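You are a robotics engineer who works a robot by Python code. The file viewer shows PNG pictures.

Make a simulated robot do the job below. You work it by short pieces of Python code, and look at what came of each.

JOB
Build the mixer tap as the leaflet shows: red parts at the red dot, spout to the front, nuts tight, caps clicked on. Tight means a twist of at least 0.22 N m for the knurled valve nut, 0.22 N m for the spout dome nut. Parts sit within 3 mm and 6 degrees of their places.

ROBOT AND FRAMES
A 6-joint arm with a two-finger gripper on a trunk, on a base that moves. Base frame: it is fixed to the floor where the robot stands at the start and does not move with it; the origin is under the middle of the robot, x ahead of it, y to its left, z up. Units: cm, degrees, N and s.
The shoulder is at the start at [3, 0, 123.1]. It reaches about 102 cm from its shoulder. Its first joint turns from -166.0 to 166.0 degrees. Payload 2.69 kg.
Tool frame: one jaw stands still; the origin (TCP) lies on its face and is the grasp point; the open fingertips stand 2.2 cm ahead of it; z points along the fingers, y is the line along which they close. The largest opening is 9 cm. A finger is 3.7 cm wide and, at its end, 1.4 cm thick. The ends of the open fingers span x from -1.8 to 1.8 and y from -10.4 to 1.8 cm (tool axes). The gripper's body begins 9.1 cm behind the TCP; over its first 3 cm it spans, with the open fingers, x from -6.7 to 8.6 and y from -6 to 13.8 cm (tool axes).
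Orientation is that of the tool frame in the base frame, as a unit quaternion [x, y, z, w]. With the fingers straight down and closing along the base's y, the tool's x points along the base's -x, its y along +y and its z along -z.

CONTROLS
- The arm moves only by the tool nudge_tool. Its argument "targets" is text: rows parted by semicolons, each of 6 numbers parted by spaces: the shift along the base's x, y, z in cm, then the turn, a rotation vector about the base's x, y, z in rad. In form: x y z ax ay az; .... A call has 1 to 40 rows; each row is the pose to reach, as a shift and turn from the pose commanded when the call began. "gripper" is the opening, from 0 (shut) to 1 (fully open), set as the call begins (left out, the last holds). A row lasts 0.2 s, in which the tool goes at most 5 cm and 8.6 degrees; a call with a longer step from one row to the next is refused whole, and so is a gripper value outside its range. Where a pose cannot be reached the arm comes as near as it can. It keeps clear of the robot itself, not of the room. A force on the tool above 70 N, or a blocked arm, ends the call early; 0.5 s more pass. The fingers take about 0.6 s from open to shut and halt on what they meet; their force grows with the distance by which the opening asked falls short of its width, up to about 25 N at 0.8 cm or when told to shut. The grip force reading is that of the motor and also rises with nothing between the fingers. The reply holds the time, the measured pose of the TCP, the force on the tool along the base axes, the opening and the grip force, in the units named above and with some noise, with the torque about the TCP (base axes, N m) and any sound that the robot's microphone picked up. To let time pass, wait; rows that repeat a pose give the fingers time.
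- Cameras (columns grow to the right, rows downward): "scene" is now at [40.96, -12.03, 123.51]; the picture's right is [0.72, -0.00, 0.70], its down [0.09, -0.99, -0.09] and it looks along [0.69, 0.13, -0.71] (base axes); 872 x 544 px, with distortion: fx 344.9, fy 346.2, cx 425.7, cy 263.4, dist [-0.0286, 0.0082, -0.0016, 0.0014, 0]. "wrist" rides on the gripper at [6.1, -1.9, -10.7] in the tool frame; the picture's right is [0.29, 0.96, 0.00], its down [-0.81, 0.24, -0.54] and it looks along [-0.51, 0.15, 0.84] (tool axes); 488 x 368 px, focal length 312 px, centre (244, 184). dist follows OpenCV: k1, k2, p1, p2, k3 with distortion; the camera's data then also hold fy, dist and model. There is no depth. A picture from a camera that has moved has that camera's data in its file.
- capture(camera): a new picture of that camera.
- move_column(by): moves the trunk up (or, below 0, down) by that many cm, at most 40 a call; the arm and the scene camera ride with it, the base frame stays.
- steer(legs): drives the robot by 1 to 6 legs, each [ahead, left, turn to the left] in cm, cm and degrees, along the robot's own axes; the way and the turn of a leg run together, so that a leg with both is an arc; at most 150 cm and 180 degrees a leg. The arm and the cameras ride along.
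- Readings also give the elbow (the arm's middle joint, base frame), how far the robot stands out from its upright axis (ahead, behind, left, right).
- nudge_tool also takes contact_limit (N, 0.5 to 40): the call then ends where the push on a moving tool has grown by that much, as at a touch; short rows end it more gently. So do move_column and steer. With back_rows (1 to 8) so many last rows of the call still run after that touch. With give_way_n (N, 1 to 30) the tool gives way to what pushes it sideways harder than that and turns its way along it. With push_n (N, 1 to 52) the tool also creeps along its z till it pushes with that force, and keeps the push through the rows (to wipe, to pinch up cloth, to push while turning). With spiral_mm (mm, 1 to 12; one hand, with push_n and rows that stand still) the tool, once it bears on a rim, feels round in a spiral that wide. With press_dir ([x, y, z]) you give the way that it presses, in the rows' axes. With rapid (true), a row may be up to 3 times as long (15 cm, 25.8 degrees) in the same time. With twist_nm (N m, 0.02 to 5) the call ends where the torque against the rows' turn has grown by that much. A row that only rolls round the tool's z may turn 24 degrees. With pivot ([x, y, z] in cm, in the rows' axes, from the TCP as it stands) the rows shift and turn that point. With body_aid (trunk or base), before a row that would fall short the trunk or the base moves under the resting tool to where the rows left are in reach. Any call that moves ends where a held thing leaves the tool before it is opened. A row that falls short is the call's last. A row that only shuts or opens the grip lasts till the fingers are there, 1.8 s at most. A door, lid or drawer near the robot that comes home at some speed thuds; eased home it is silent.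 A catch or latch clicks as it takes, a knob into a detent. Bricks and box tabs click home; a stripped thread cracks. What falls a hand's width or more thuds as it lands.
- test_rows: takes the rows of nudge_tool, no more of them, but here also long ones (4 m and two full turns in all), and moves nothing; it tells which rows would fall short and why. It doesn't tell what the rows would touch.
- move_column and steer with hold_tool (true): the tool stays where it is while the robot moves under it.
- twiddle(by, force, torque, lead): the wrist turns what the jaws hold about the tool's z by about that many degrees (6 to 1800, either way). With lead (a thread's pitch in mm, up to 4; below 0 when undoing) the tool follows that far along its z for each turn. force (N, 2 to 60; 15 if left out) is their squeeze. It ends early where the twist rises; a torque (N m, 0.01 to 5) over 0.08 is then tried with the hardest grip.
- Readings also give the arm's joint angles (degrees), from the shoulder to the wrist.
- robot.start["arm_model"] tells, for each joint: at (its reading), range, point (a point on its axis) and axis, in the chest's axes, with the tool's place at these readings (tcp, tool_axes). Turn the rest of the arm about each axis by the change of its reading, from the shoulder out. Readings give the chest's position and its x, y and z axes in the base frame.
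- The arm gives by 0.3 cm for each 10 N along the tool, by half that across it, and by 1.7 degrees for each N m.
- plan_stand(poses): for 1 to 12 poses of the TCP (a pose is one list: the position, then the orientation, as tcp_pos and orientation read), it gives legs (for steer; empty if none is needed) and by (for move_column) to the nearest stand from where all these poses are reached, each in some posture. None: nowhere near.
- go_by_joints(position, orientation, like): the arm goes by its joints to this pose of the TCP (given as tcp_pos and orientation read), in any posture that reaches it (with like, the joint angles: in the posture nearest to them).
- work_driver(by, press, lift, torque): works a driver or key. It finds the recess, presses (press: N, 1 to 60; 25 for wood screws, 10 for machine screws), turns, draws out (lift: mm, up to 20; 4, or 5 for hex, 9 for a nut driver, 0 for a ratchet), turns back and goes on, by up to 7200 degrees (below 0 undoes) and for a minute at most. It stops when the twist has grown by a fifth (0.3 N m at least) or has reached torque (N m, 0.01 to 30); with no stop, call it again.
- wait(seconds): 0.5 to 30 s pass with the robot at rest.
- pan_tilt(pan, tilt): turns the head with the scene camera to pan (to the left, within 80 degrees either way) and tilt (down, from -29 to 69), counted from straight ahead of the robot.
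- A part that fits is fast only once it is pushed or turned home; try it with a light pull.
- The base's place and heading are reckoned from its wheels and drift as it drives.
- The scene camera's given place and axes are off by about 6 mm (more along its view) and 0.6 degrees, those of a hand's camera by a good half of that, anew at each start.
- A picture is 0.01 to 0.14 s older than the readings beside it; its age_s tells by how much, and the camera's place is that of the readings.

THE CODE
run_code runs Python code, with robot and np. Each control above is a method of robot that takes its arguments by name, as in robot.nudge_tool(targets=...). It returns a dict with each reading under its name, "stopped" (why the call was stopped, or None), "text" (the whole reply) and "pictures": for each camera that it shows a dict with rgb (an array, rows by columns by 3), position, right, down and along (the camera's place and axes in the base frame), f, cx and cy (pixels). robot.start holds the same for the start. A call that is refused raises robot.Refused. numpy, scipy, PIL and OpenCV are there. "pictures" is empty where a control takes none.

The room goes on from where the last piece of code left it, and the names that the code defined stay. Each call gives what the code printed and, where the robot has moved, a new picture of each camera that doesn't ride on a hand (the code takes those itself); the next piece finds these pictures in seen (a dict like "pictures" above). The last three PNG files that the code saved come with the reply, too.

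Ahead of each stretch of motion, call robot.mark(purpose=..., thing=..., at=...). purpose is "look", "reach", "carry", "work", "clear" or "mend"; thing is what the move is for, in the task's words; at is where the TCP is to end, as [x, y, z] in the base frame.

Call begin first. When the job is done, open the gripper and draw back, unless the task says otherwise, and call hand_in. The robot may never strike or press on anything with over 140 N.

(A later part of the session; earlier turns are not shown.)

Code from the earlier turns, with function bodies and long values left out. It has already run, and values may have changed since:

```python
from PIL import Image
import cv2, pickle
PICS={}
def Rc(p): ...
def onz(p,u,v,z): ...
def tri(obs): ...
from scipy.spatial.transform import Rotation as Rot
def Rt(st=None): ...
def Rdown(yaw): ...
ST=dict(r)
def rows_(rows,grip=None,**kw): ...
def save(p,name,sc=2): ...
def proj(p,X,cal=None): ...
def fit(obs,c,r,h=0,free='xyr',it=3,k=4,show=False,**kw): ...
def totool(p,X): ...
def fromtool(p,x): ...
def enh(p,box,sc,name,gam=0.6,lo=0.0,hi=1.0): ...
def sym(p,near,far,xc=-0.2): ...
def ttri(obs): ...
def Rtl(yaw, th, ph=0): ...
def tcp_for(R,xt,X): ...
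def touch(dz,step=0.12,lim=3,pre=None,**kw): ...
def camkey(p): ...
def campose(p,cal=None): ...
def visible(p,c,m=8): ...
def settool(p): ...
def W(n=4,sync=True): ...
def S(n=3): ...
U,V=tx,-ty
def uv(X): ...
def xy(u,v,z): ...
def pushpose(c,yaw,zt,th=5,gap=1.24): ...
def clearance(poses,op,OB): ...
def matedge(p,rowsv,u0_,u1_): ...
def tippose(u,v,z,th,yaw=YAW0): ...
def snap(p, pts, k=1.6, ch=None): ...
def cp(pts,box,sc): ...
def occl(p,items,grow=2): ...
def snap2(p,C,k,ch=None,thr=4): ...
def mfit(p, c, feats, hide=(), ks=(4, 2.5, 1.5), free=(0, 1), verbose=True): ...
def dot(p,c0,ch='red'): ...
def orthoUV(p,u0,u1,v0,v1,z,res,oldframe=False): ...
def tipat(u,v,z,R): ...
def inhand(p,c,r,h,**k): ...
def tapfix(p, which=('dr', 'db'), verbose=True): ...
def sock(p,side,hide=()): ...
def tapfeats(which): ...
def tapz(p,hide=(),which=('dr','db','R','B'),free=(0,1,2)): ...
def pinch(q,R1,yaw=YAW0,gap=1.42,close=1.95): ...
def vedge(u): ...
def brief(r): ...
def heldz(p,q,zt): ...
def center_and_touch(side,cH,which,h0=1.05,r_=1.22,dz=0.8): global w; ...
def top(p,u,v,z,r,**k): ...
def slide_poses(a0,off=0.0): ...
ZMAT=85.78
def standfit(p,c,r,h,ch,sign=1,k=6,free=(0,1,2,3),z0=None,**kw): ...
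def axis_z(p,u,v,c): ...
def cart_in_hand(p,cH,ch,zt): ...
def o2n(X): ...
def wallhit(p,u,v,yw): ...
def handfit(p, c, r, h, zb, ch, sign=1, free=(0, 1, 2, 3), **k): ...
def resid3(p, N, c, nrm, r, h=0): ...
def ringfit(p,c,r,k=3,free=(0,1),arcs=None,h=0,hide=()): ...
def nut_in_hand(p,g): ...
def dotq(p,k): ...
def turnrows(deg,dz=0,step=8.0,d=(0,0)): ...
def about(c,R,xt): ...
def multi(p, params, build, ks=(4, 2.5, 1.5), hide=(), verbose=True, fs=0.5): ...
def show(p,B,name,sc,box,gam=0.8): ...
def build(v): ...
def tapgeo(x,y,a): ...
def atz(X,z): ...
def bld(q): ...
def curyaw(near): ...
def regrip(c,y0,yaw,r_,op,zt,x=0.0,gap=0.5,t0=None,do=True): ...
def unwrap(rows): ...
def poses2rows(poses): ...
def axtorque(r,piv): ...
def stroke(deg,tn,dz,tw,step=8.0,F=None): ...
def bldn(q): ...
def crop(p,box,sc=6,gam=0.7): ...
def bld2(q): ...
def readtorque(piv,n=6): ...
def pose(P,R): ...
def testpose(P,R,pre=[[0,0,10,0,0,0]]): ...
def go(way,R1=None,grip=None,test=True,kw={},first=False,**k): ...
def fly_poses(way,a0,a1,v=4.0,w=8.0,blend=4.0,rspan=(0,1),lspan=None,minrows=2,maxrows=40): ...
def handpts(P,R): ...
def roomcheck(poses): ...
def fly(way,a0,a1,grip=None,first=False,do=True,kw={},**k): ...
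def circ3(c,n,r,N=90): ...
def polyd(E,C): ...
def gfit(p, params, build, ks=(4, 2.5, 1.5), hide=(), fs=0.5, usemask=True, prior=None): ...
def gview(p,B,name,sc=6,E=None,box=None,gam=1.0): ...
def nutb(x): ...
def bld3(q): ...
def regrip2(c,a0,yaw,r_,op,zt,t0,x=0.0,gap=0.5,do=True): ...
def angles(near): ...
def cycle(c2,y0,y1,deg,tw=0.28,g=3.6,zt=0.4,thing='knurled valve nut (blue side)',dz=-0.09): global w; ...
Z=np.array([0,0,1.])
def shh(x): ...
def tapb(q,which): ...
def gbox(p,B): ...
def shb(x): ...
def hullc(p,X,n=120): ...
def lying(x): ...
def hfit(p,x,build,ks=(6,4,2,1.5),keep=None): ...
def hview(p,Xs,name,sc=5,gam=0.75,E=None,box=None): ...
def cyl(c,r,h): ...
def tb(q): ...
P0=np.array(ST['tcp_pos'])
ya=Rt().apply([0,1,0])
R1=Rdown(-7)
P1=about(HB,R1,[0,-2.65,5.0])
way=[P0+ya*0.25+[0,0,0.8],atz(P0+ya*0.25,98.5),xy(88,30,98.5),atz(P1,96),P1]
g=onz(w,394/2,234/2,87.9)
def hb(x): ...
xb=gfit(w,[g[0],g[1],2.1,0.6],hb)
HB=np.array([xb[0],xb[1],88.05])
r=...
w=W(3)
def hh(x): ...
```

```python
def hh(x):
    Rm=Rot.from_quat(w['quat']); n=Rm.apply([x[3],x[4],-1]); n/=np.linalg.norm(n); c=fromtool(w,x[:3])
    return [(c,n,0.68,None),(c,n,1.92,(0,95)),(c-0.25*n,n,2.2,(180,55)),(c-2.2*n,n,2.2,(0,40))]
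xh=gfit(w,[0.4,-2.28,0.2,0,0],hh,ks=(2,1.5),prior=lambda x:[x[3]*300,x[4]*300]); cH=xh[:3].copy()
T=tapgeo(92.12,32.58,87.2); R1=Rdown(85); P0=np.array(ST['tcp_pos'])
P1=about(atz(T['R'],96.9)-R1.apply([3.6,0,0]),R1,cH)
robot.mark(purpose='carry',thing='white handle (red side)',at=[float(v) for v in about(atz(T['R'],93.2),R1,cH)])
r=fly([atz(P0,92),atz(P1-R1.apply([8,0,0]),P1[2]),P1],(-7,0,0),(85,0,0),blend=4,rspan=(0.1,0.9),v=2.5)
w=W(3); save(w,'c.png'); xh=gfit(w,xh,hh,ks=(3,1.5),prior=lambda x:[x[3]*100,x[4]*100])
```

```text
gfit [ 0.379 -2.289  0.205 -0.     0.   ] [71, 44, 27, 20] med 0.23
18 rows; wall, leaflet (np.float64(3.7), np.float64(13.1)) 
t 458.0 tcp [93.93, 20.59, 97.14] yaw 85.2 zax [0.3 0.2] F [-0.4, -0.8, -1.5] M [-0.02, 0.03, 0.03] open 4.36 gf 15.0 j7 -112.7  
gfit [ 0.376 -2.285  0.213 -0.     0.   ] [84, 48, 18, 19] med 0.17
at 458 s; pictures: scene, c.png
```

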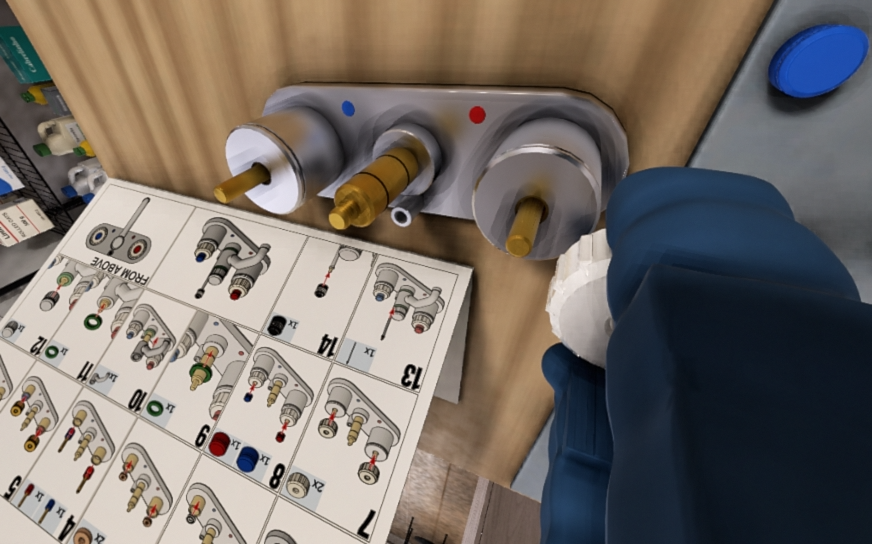

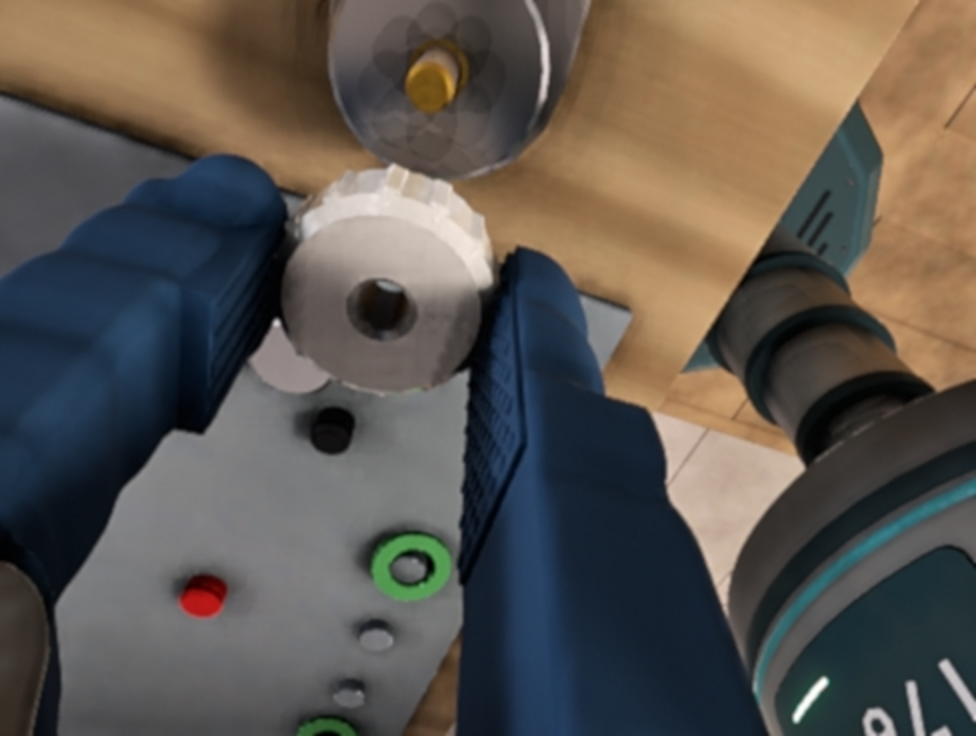

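```python
g=onz(w,430/2,88/2,93.85)
def sb(x): return [(np.array([x[0],x[1],93.85]),Z,0.46,(180,120)),(np.array([x[2],x[3],90.95]),Z,0.68,(0,100))]
xs=gfit(w,[g[0],g[1],g[0],g[1]],sb,ks=(3,2,1.5)); gview(w,sb(xs),'c.png',sc=10,E=gfit.E)
n_=Rt().apply([0,0,1]); bot=fromtool(w,xh[:3]+[0,0,2.2]); print(bot, xs[:2]-bot[:2], n_)
```

```text
gfit [91.632 24.851 91.718 24.866] [51, 44] med 0.28
[91.559 21.206 94.793] [0.073 3.645] [ 0.004  0.004 -1.   ]
at 458 s; pictures: c.png
```

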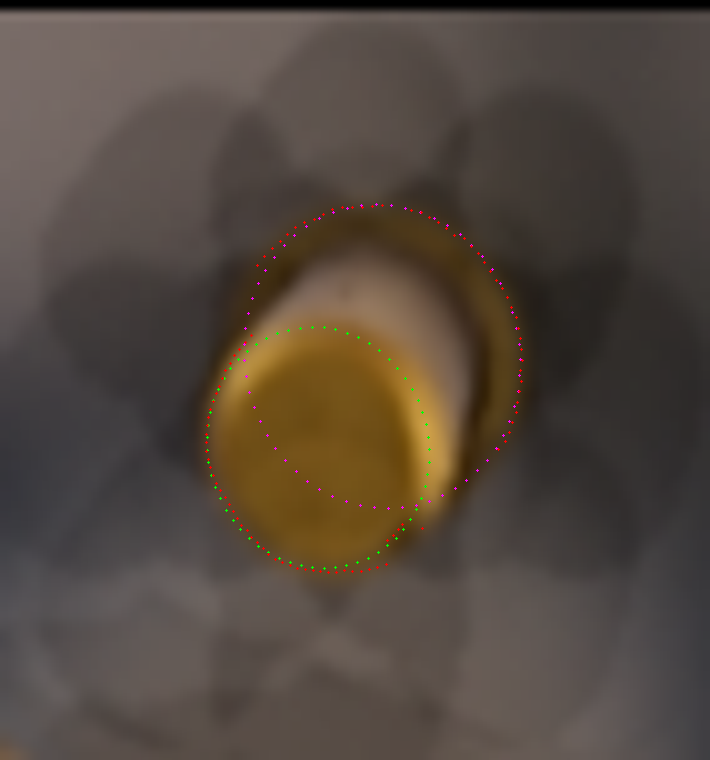

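```python
d=np.array([0.11,3.645,0])
rows=[list(d*f+[0,0,-z]) for f,z in ((0.12,0),(0.27,0),(0.42,0.05),(0.57,0.1),(0.72,0.15),(0.86,0.2),(0.96,0.3),(1,0.45),(1,0.6),(1,0.72),(1,0.84),(1,0.96),(1,1.1),(1,1.3),(1,1.6),(1,2.0),(1,2.4),(1,2.8),(1,3.1),(1,3.35),(1,3.55),(1,3.68),(1,3.8),(1,3.9),(1,4.0),(1,4.1),(1,4.2))]
r=rows_(rows,contact_limit=4)
w=W(3); save(w,'c.png'); xh=gfit(w,xh,hh,ks=(3,1.5),prior=lambda x:[x[3]*100,x[4]*100]); print(fromtool(w,xh[:3])); print(r['text'][-300:])
```

```text
t 463.5 tcp [94.01, 24.28, 93.24] yaw 85.2 zax [0.2 0.1] F [-0.5, -0.1, 0.9] M [-0.01, 0.03, 0.0] open 4.36 gf 14.9 j7 -117.2 STOP stopped in row 25: the force on the tool changed by as much as was ask 
gfit [ 0.375 -2.286  0.211  0.017 -0.   ] [62, 45, 9, 20] med 0.21
[91.615 24.95  93.096]
sition: [132.11, 1.1, 122.97]
chest axes: [[-0.9909, 0.1342, -0.0027], [-0.1342, -0.991, 0.0011], [-0.0025, 0.0014, 1.0]]
head pan, tilt: [21.9, 38.1]
stopped in row 25: the force on the tool changed by as much as was asked; the commanded pose now lies on the row's line, as far along as the tool got
at 463 s; pictures: scene, c.png
```

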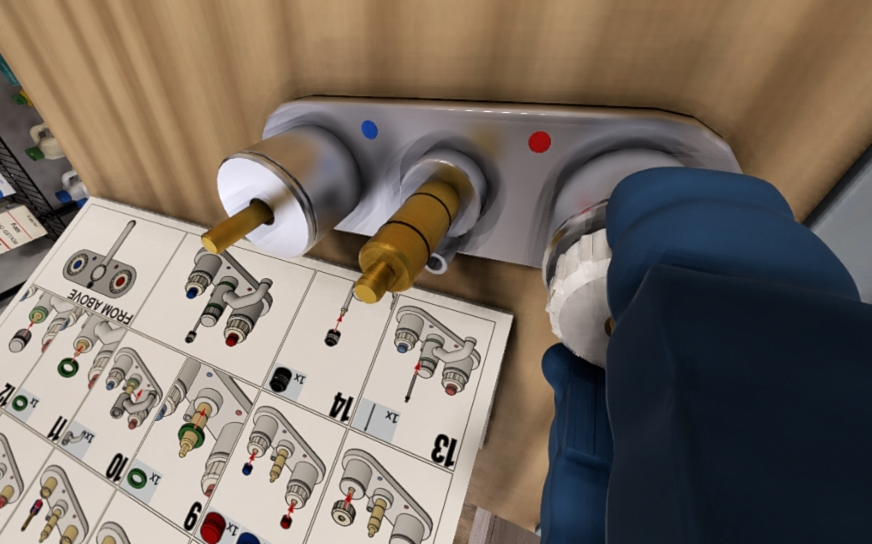

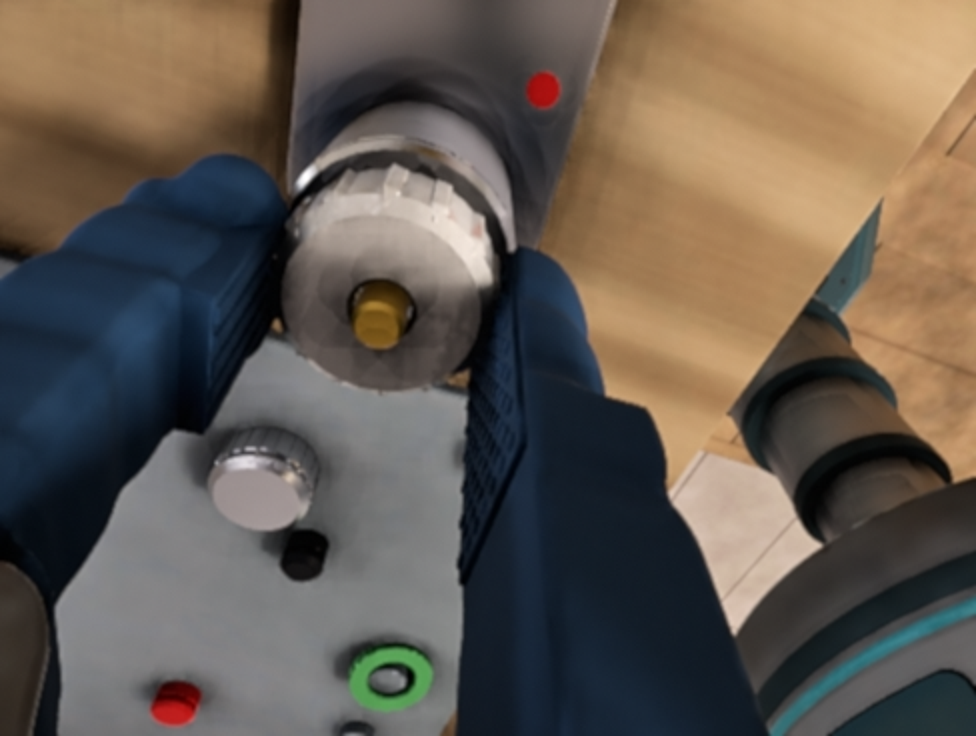

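```python
for k,p in PICS.items():
    if isinstance(p,dict) and 'tcp' in p and (k[0]=='s' or uv(p['tcp'])[0]<75):
        m=Rot.from_quat(p['quat']).as_matrix(); print(k,uv(p['tcp']).round(1),'yaw %.0f'%np.degrees(np.arctan2(m[1,0],m[0,0])),end=' | ')
```

```text
s6 [ 96.9  42.9 113.8] yaw -8 | s7 [75.3  5.7 96.7] yaw -8 | s8 [75.3  5.8 96.7] yaw -8 | w9 [74.6  5.1 90.6] yaw -7 | s9 [74.6  5.1 90.6] yaw -7 | w10 [74.9  5.1 88. ] yaw -7 | w11 [75.  5. 88.] yaw -7 | s11 [74.9  5.  88.1] yaw -7 | w12 [74.9  5.6 88.7] yaw -7 | w13 [74.8  5.6 88.1] yaw -7 | w14 [74.7  5.7 88.1] yaw -7 | s14 [74.9  5.7 88.2] yaw -7 | w15 [74.8  5.5 87.9] yaw -7 | w16 [74.8  5.5 87.9] yaw -7 | w17 [74.8  5.5 88. ] yaw -7 | w18 [74.6  5.5 88.4] yaw -7 | w21 [74.6  5.5 88.4] yaw -7 | s22 [80.3 24.4 88.1] yaw -8 | s23 [80.6 28.6 88. ] yaw -7 | s25 [85.4 39.2 93.1] yaw -19 | w31 [54.7 15.7 91.2] yaw -7 | s31 [54.7 15.7 91.2] yaw -7 | w32 [54.7 15.7 91.2] yaw -7 | w33 [54.8 16.  88.1] yaw -7 | w34 [54.7 15.8 88. ] yaw -8 | w35 [54.8 15.9 89.2] yaw -7 | s36 [86.3 54.2 93. ] yaw -10 | s41 [76.2 24.2 89.2] yaw -7 | s51 [86.1  1.6 90.3] yaw 58 | w60 [53.2 24.2 95.2] yaw -7 | s60 [53.2 24.2 95.2] yaw -7 | w61 [53.1 24.8 91.5] yaw -7 | w62 [53.1 25.  91.7] yaw -7 | w67 [55.  -1.2 95.1] yaw -7 | s67 [55.  -1.2 95.1] yaw -7 | w68 [55.  -1.  91.8] yaw -8 | w69 [54.9 -0.8 91.7] yaw -8 | w70 [68.1 18.9 99.2] yaw -9 | w71 [68.1 18.9 99.2] yaw -9 | s71 [68.1 18.9 99.2] yaw -9 | w72 [66.5 17.7 95.1] yaw -8 | s72 [66.5 17.7 95.1] yaw -8 | w73 [66.3 17.7 90.5] yaw -7 | s78 [80.3 -5.5 91.5] yaw 92 | s89 [87.5 39.  91. ] yaw -180 | s90 [87.5 39.  91. ] yaw -180 | w112 [49.3 -3.7 93.6] yaw -151 | w113 [47.7 -4.3 88.2] yaw -150 | w114 [48.1 -4.5 88.4] yaw -150 | s117 [88.8 51.7 91.4] yaw 72 | s119 [88.7 53.4 90.8] yaw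 110 | s124 [86.9 54.3 90.7] yaw 156 | w129 [69.8 19.8 94.7] yaw -150 | w130 [70.  19.3 89.6] yaw -150 | w134 [51.   8.9 94.9] yaw -156 | w135 [50.9  8.6 89.5] yaw -156 | w136 [70.8 20.9 99.9] yaw -158 | w137 [70.8 20.9 99.9] yaw -158 | w138 [70.8 20.9 99.9] yaw -158 | w139 [70.6 20.7 99.9] yaw -158 | w142 [74.9 14.7 89.1] yaw -77 | w143 [74.8 14.8 88.6] yaw -77 | w144 [74.5 16.  88.9] yaw -77 | w145 [74.5 15.9 89.1] yaw -77 |
at 463 s; pictures: none, as the robot has not moved
```

```python
def overlay(p,Xs,name,sc=2,gam=0.8,box=None):
    box=box or (0,0,p['rgb'].shape[1],p['rgb'].shape[0]); im=crop(p,box,sc,gam); cols=[(0,255,0),(255,0,255),(0,255,255),(255,255,0),(255,80,80)]
    for i,X in enumerate(Xs):
        o,M=campose(p)
        for q_ in proj(p,X):
            if np.all(np.abs(q_)<3000): cv2.circle(im,tuple(int(round(v)) for v in (q_-box[:2]+0.5)*sc-0.5),1,cols[i%5],-1)
    Image.fromarray(im).save(name)
wallf=np.array([xy(u,-14.5,85.18) for u in np.arange(45,80,0.5)]); rodl=np.array([xy(59.5,-3.55,z) for z in np.arange(85.8,97,0.5)])
items=[cyl(xy(63.5,-9.3,88.0),2.2,2.2),wallf,rodl]
overlay(PICS['w67'],items,'c.png',3); overlay(PICS['w112'],items,'d.png',2); overlay(PICS['s78'],items,'e.png',2)
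```

```text
at 463 s; pictures: c.png, d.png, e.png
```

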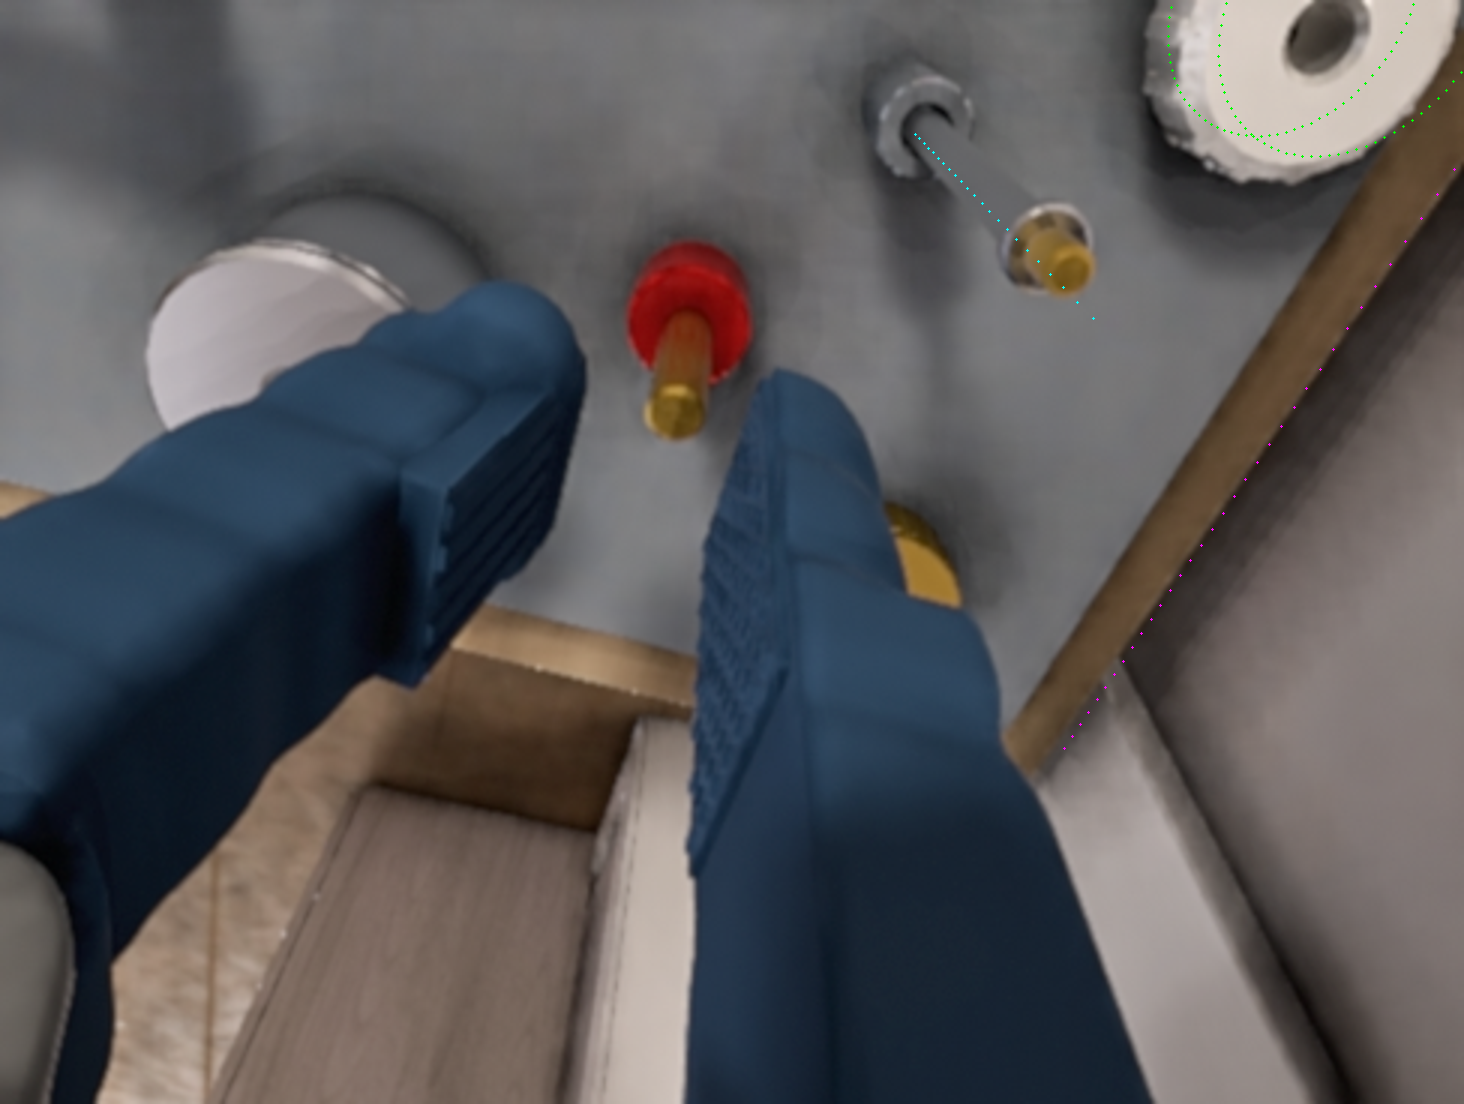

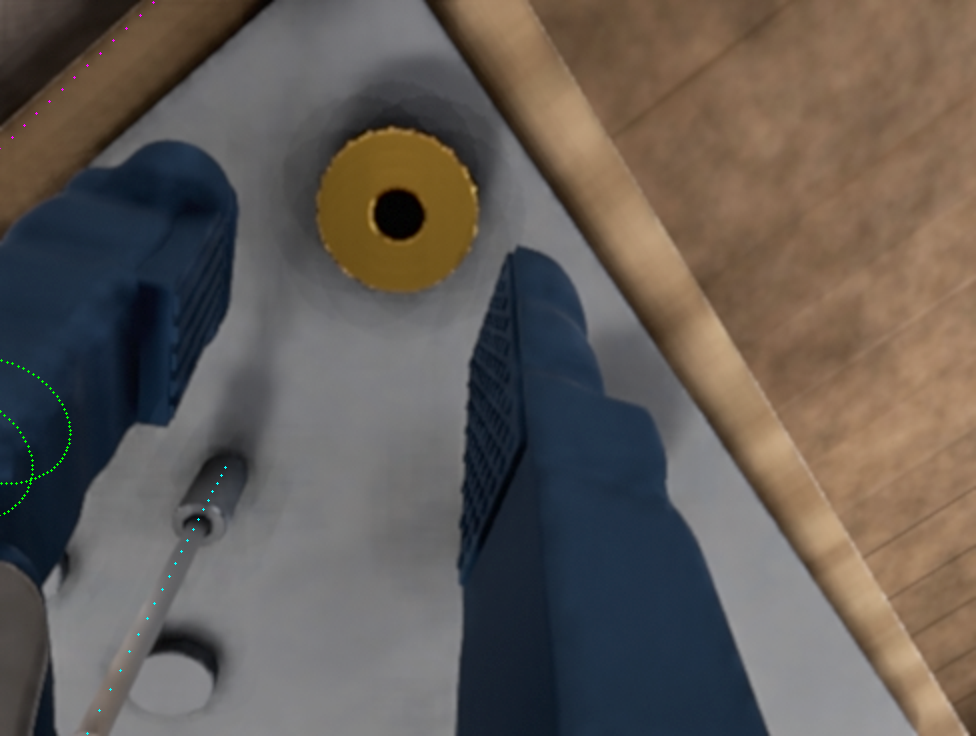

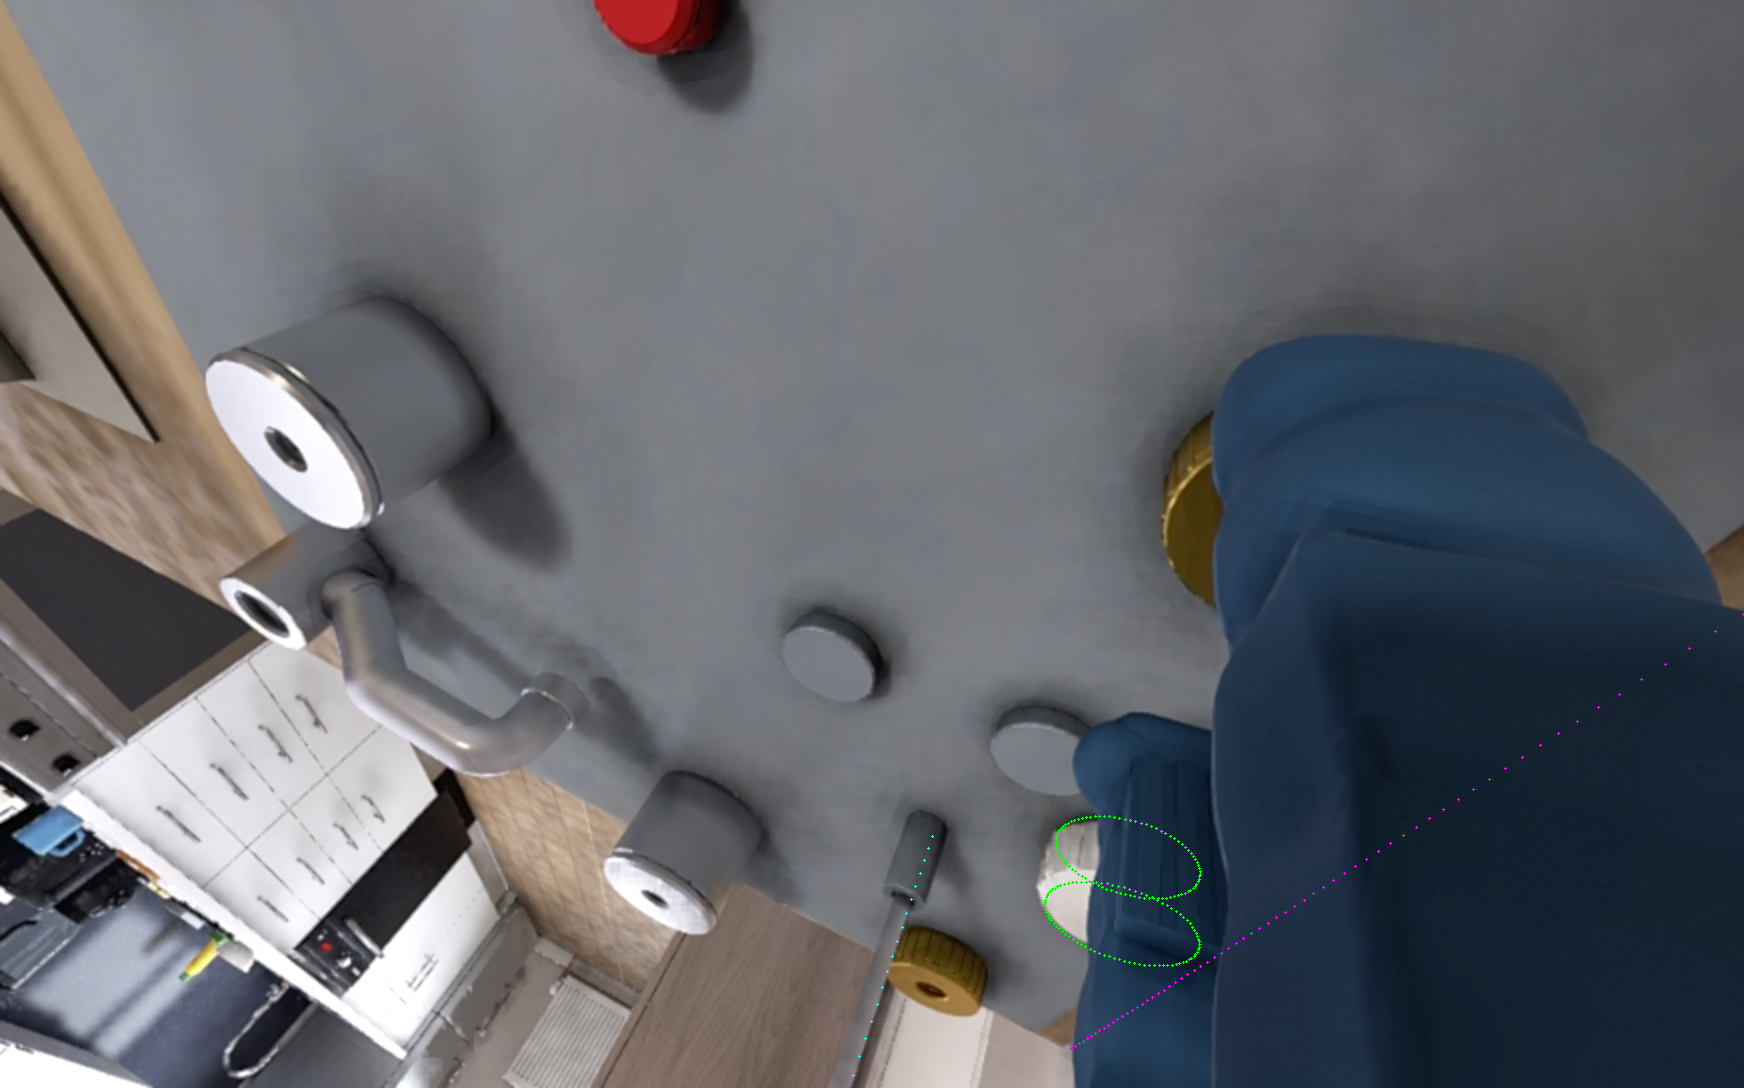

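```python
X=tri([(PICS['w67'],1072/3-0.33,270/3-0.33),(PICS['s90'],371/2,997/2)]) if True else None
print(X)
```

```text
(array([ 59.082, -11.053,  96.53 ]), [0.22243334131650927, 0.22243334131650042])
at 463 s; pictures: none, as the robot has not moved
```

```python
P0=np.array(ST['tcp_pos']); ya=Rt().apply([0,1,0]); HA=xy(63.4,-9.1,88.05); R1=Rdown(112.6); P1=about(HA,R1,[-0.9,-2.65,5.5])
print(uv(P1))
way=[P0+ya*0.3+[0,0,0.8],atz(P0+ya*0.3,98.5),atz(P1+1.5*V+2*U,100.5),P1]
ps=fly(way,(85,0,0),(112.6,0,0),blend=2.5,rspan=(0.1,0.7),do=False)
def rodclear(poses,op=5.4):
    tip=xy(60.0,-3.35,96.6); best=99
    for P,R in poses:
        for z in np.arange(0,10,0.5):
            t=R.inv().apply(tip-[0,0,z]-P)
            d1=np.linalg.norm(np.maximum(0,[abs(t[0])-2.4,max(-op-2.0-t[1],t[1]-4),t[2]-2.2]))
            d2=np.linalg.norm(np.maximum(0,[max(-6.7-t[0],t[0]-8.7),max(-6-t[1],t[1]-13),t[2]+(9.1 if t[1]<3 else 7.8)]))
            best=min(best,d1,d2)
    return round(best,2)
print(rodclear(ps), rodclear([(about(HA,R1,[-0.7,-2.6,0.45]),R1)]))
```

```text
[65.245 -6.996 93.55 ]
19 rows; wall, leaflet (np.float64(0.8), np.float64(9.7)) 
2.77 1.0
at 463 s; pictures: scene
```

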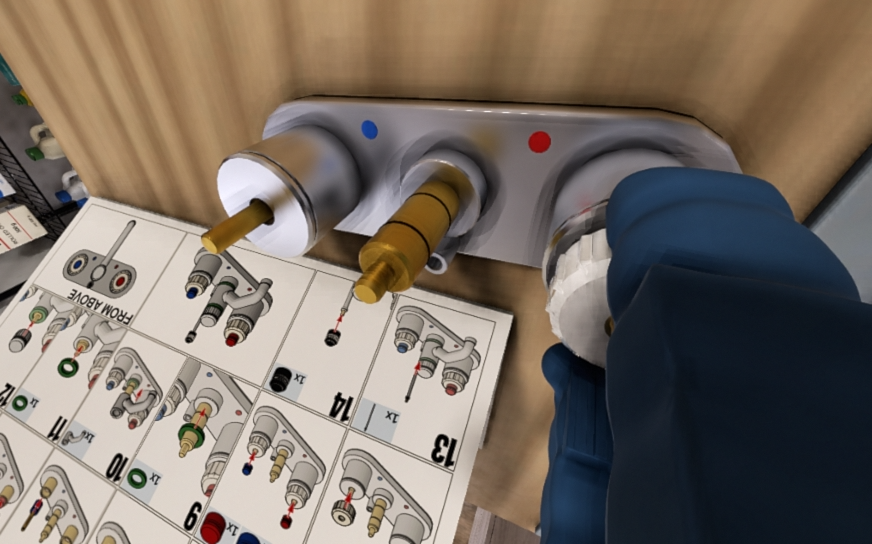

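```python
P1=P1+0.5*V
way=[P0+ya*0.3+[0,0,0.8],atz(P0+ya*0.3,98.5),atz(P1+1.5*V+2*U,100.5),P1]
robot.mark(purpose='reach',thing='white handle (second)',at=[float(v) for v in about(HA,R1,[-0.6,-2.3,0.4])])
r=fly(way,(85,0,0),(112.6,0,0),grip=5.3,first=True,blend=2.5,rspan=(0.1,0.7))
w=W(3); save(w,'c.png'); print(r['stands out'], uv([132.71,1.04,0]), uv(w['tcp']))
```

```text
20 rows; wall, leaflet (np.float64(1.3), np.float64(9.7)) 
t 469.0 tcp [64.07, -14.94, 93.57] yaw 112.4 zax [-0.3  0. ] F [0.2, -0.7, -0.1] M [-0.03, -0.02, -0.02] open 5.27 gf 0.1 j7 -98.3  
[72.8, 27.0, 30.4, 27.0] [131.471  18.124   0.   ] [65.206 -6.428 93.552]
at 469 s; pictures: scene, c.png
```

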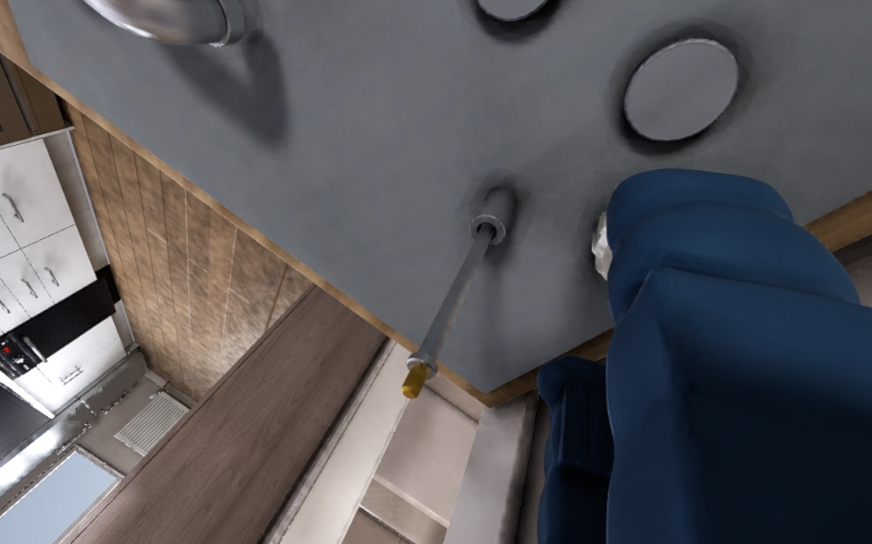

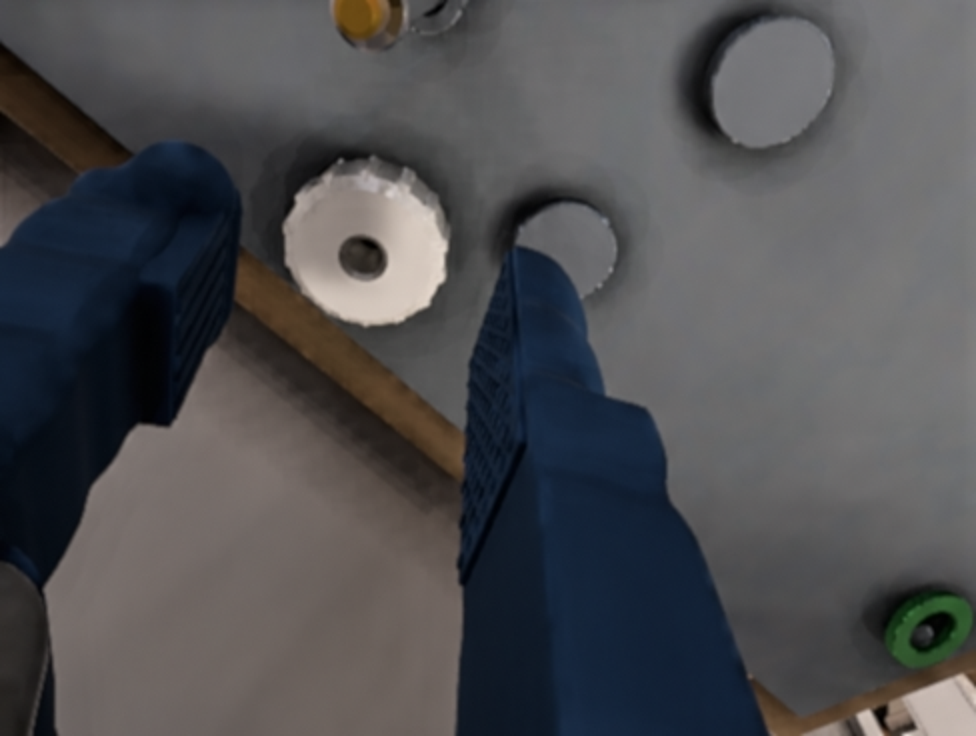

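```python
s=S(2); PICS['rodw']=w; PICS['rods']=s
X,e=tri([(w,358/2,14/2),(s,411,392)]); print('rod tip',uv(X),e)
g=onz(w,362/2,258/2,88.05)
def hw(x):
    c=np.array([x[0],x[1],88.05]); return [(c,Z,0.68,None),(c-0.25*Z,Z,2.2,(180,100))]
xb=gfit(w,g[:2],hw,ks=(3,2,1.5)); gview(w,hw(xb),'c.png',sc=6,E=gfit.E); HA=np.array([xb[0],xb[1],88.05]); print(uv(HA),totool(w,HA))
print('table edge',uv(onz(w,240/2,305/2,85.18)),uv(onz(w,455/2,478/2,85.18)))
pd=onz(w,566/2,250/2,86.5); print('pad',uv(pd),np.linalg.norm(onz(w,618/2,250/2,86.5)-pd), R1.inv().apply(pd-about(HA,R1,[-0.5,-2.55,0.4])))
```

```text
rod tip [59.807 -3.186 96.921] [0.07625280395533046, 0.076252803955328]
gfit [ 61.175 -17.031] [90, 46] med 0.26
[62.859 -9.01  88.05 ] [-1.09  -3.295  5.513]
table edge [ 61.541 -14.592  85.18 ] [ 72.075 -14.798  85.18 ]
pad [67.125 -5.04  86.5  ] 1.5596197509431238 [0.805 3.129 1.95 ]
at 469 s; pictures: c.png
```

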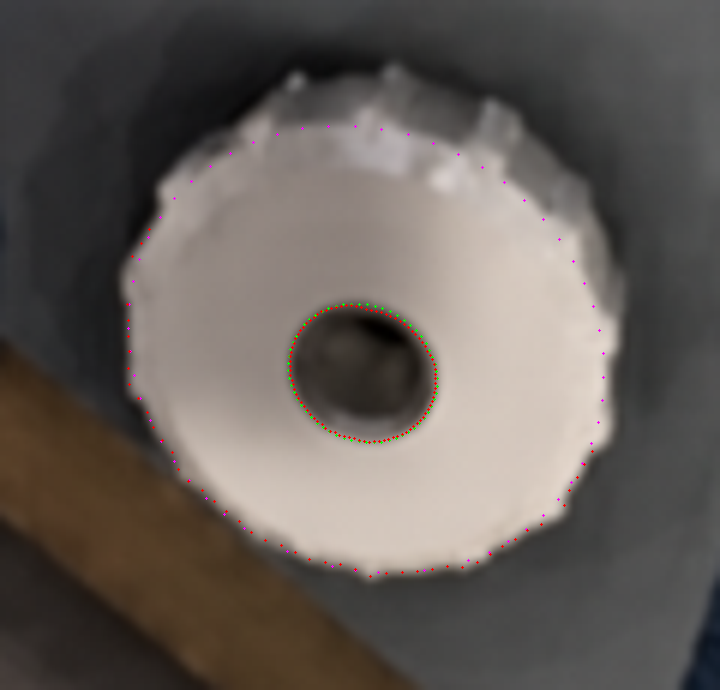

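```python
r=go([about(HA,R1,[-0.45,-2.62,2.6]),about(HA,R1,[-0.45,-2.55,1.0]),about(HA,R1,[-0.45,-2.42,0.42])],R1,v=0.5,blend=0.5,kw=dict(contact_limit=2.5)); print(r['stands out'])
if not r['stopped']:
    r=rows_([list(Rt().apply([0,-0.12,0]))]*3,grip=3.8)
w=W(3); save(w,'c.png'); xh=gfit(w,[-0.45,-2.28,0.42,0,0],hh,ks=(4,2,1.5),prior=lambda x:[x[3]*100,x[4]*100])
```

```text
t 472.1 tcp [63.41, -15.87, 88.47] yaw 112.7 zax [ 0.2 -0.3] F [-0.4, 0.2, -0.1] M [-0.01, 0.0, 0.02] open 5.27 gf 0.0 j7 -98.5  
[73.4, 27.0, 31.3, 27.0]
t 473.1 tcp [63.36, -15.87, 88.44] yaw 112.7 zax [ 0.4 -0.2] F [-0.1, 0.1, 0.3] M [0.01, 0.03, 0.01] open 4.23 gf 14.5 j7 -98.4  {'mean force': [0.02, -0.17, 0.09]}
gfit [-0.499 -2.248  0.616  0.002 -0.001] [70, 41, 28, 17] med 0.23
at 473 s; pictures: scene, c.png
```

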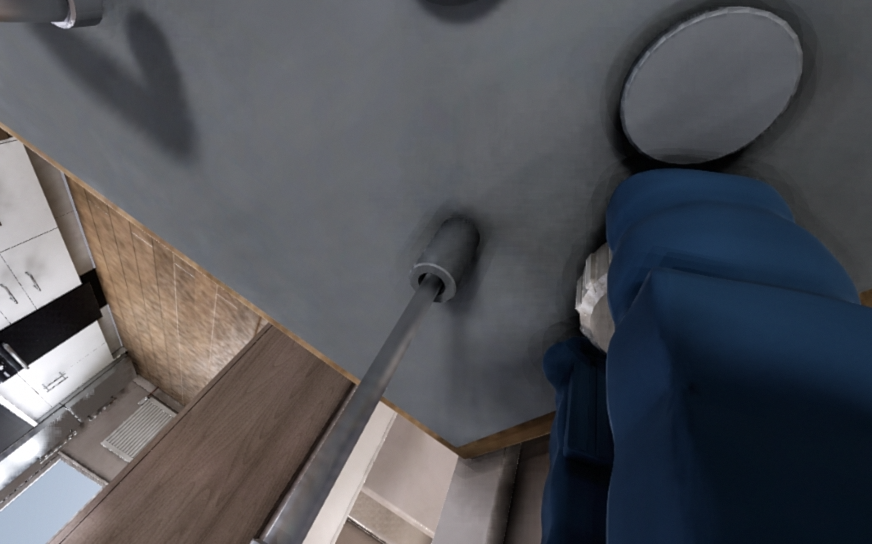

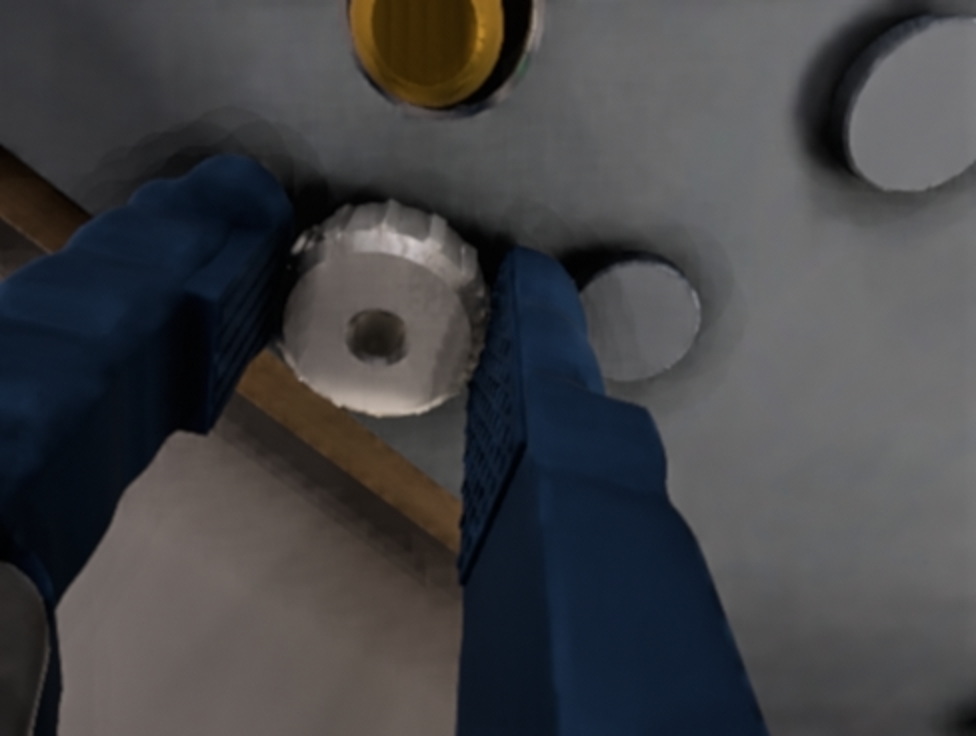

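```python
cH=xh[:3].copy(); R1=Rdown(85); P0=np.array(ST['tcp_pos'])
P1=about(atz(T['B'],97.3)-R1.apply([3.8,0,0]),R1,cH)
robot.mark(purpose='carry',thing='white handle (blue side)',at=[float(v) for v in about(atz(T['B'],93.2),R1,cH)])
way=[atz(P0+0.5*U+0.5*V,93),atz(P0+6*U+4*V,96),atz(P1-R1.apply([22,0,0]),98.4),atz(P1-R1.apply([3,0,0]),98.4),P1]
ps=fly(way,(112.7,0,0),(85,0,0),blend=3,rspan=(0.25,0.7),v=2.6,do=False); print(rodclear(ps,4.3))
assert rodclear(ps,4.3)>0.6
r=rows_(poses2rows(ps))
w=W(3); save(w,'c.png'); xh=gfit(w,xh,hh,ks=(3,1.5),prior=lambda x:[x[3]*100,x[4]*100])
```

```text
34 rows; wall, leaflet (np.float64(0.4), np.float64(12.2)) 
1.18
t 475.3 tcp [68.6, -12.98, 95.3] yaw 112.7 zax [-0.1 -0.3] F [0.2, -0.1, -0.1] M [0.0, 0.01, 0.03] open 3.75 gf 0.0 j7 -99.9 STOP stopped in row 9: the held thing left the tool; the commanded pose is  
gfit [-0.408 -2.258  0.643  0.002 -0.   ] [5, 12, 2] med 0.26
at 475 s; pictures: scene, c.png
```

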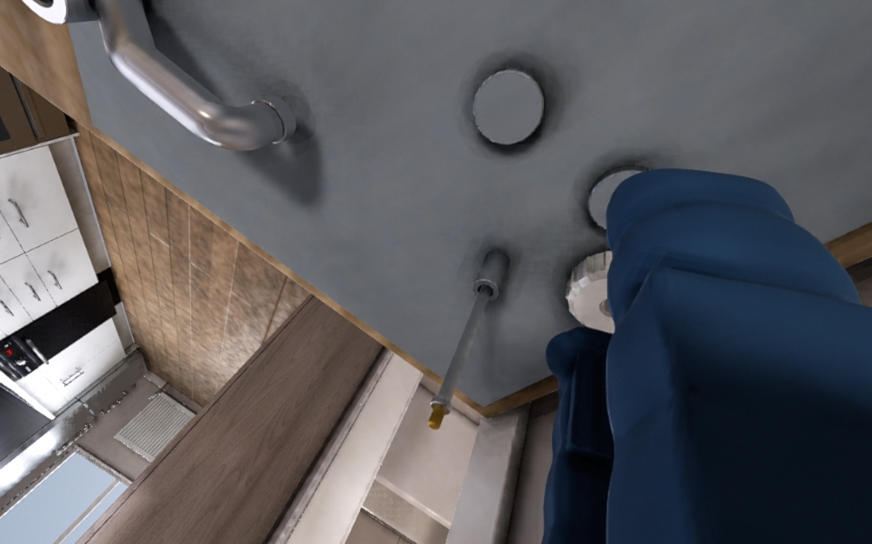

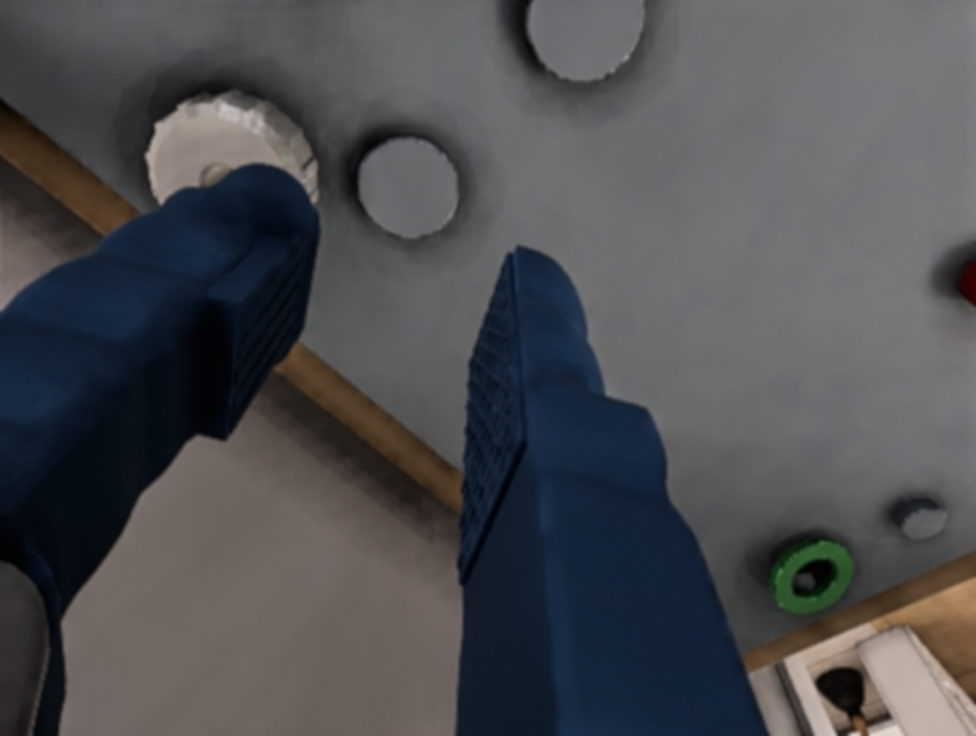

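```python
g=onz(w,218/2,178/2,87.95); print(uv(g))
R1=Rdown(112.6); P1=about(g,R1,[-0.6,-2.7,4.0])+0.3*V
robot.mark(purpose='mend',thing='white handle (second)',at=[float(v) for v in about(g,R1,[-0.3,-2.3,0.1])])
ps=fly([atz(P1+0.7*U,94),P1],(112.7,0,0),(112.6,0,0),blend=1.5,v=2.0,do=False); print(rodclear(ps,5.3),uv(P1))
assert rodclear(ps,5.3)>0.8 and uv(P1)[1]>-7.3
r=rows_(poses2rows(ps),grip=5.3); print(r['stands out'])
w=W(3); save(w,'c.png')
def hw(x):
    c=np.array([x[0],x[1],87.95]); return [(c,Z,0.68,None),(c-0.25*Z,Z,2.2,(180,100))]
xb=gfit(w,g[:2],hw,ks=(6,4,2,1.5)); gview(w,hw(xb),'d.png',sc=6,E=gfit.E); HA=np.array([xb[0],xb[1],87.95]); print(uv(HA),totool(w,HA))
```

```text
[63.176 -8.59  87.95 ]
5 rows; wall, leaflet (np.float64(1.4), np.float64(33.2)) 
2.87 [65.214 -6.42  91.95 ]
t 476.8 tcp [63.93, -14.75, 92.04] yaw 112.7 zax [-0.1 -0.3] F [-0.7, 0.1, 0.2] M [0.0, -0.05, 0.0] open 5.21 gf 0.1 j7 -99.2  
[72.8, 27.0, 30.1, 27.0]
gfit [ 61.695 -16.627] [85, 44] med 0.14
[63.322 -8.542 87.95 ] [-0.993 -2.904  3.941]
at 477 s; pictures: scene, c.png, d.png
```

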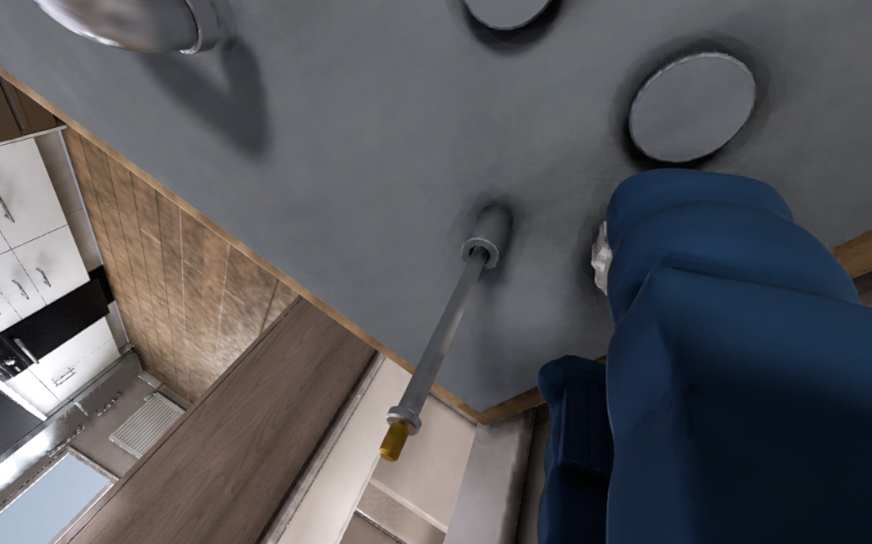

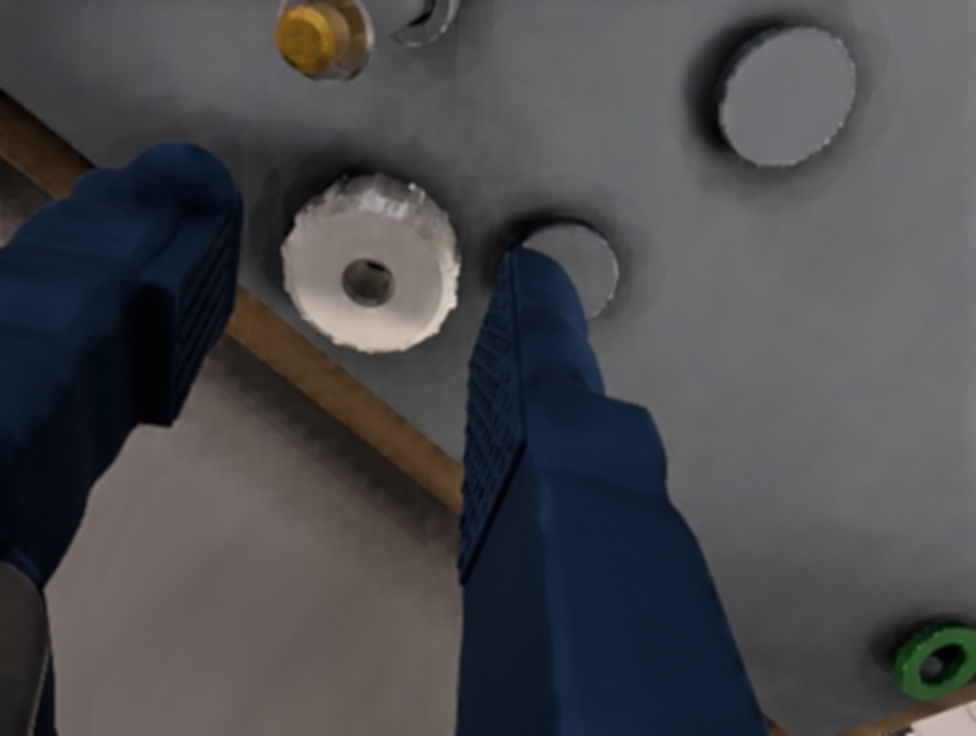

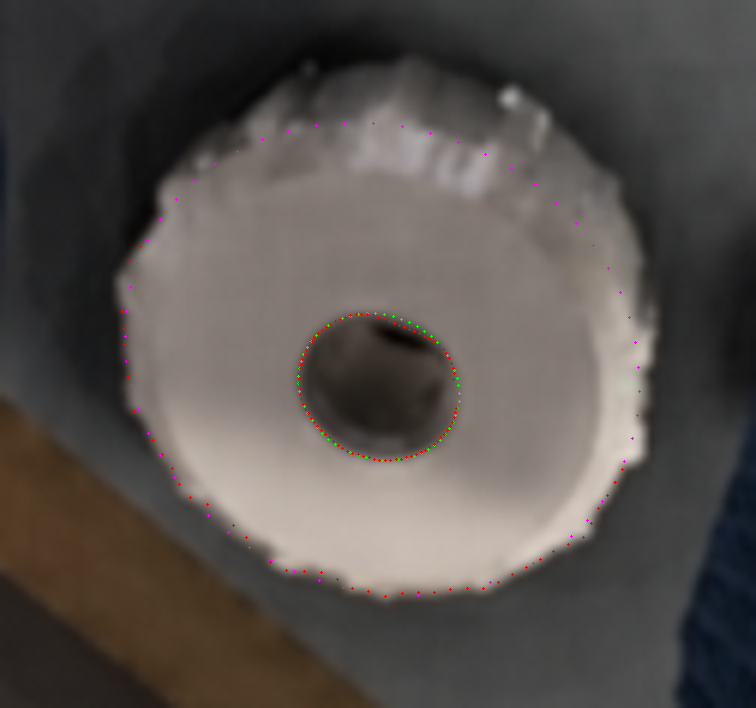

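```python
R1=Rdown(120)
r=go([about(HA,R1,[-0.25,-2.55,2.4]),about(HA,R1,[-0.25,-2.45,1.2]),about(HA,R1,[-0.25,-2.38,0.1])],R1,v=0.4,blend=0.5,rspan=(0,0.4),kw=dict(contact_limit=2.5)); print(r['stands out'])
w=W(3); save(w,'c.png'); xh=gfit(w,[-0.25,-2.38,0.15,0,0],hh,ks=(4,2,1.5),prior=lambda x:[x[3]*100,x[4]*100])
```

```text
t 479.9 tcp [63.64, -15.46, 88.53] yaw 119.5 zax [-0.1 -0.2] F [-1.5, -0.3, -0.7] M [-0.02, 0.0, 0.02] open 5.21 gf 0.0 j7 -105.2 STOP stopped in row 13: the force on the tool changed by as much as was ask 
[73.5, 27.0, 31.1, 27.0]
gfit [-0.261 -2.358  0.701  0.02  -0.001] [90, 41, 10, 17] med 0.23
at 480 s; pictures: scene, c.png
```

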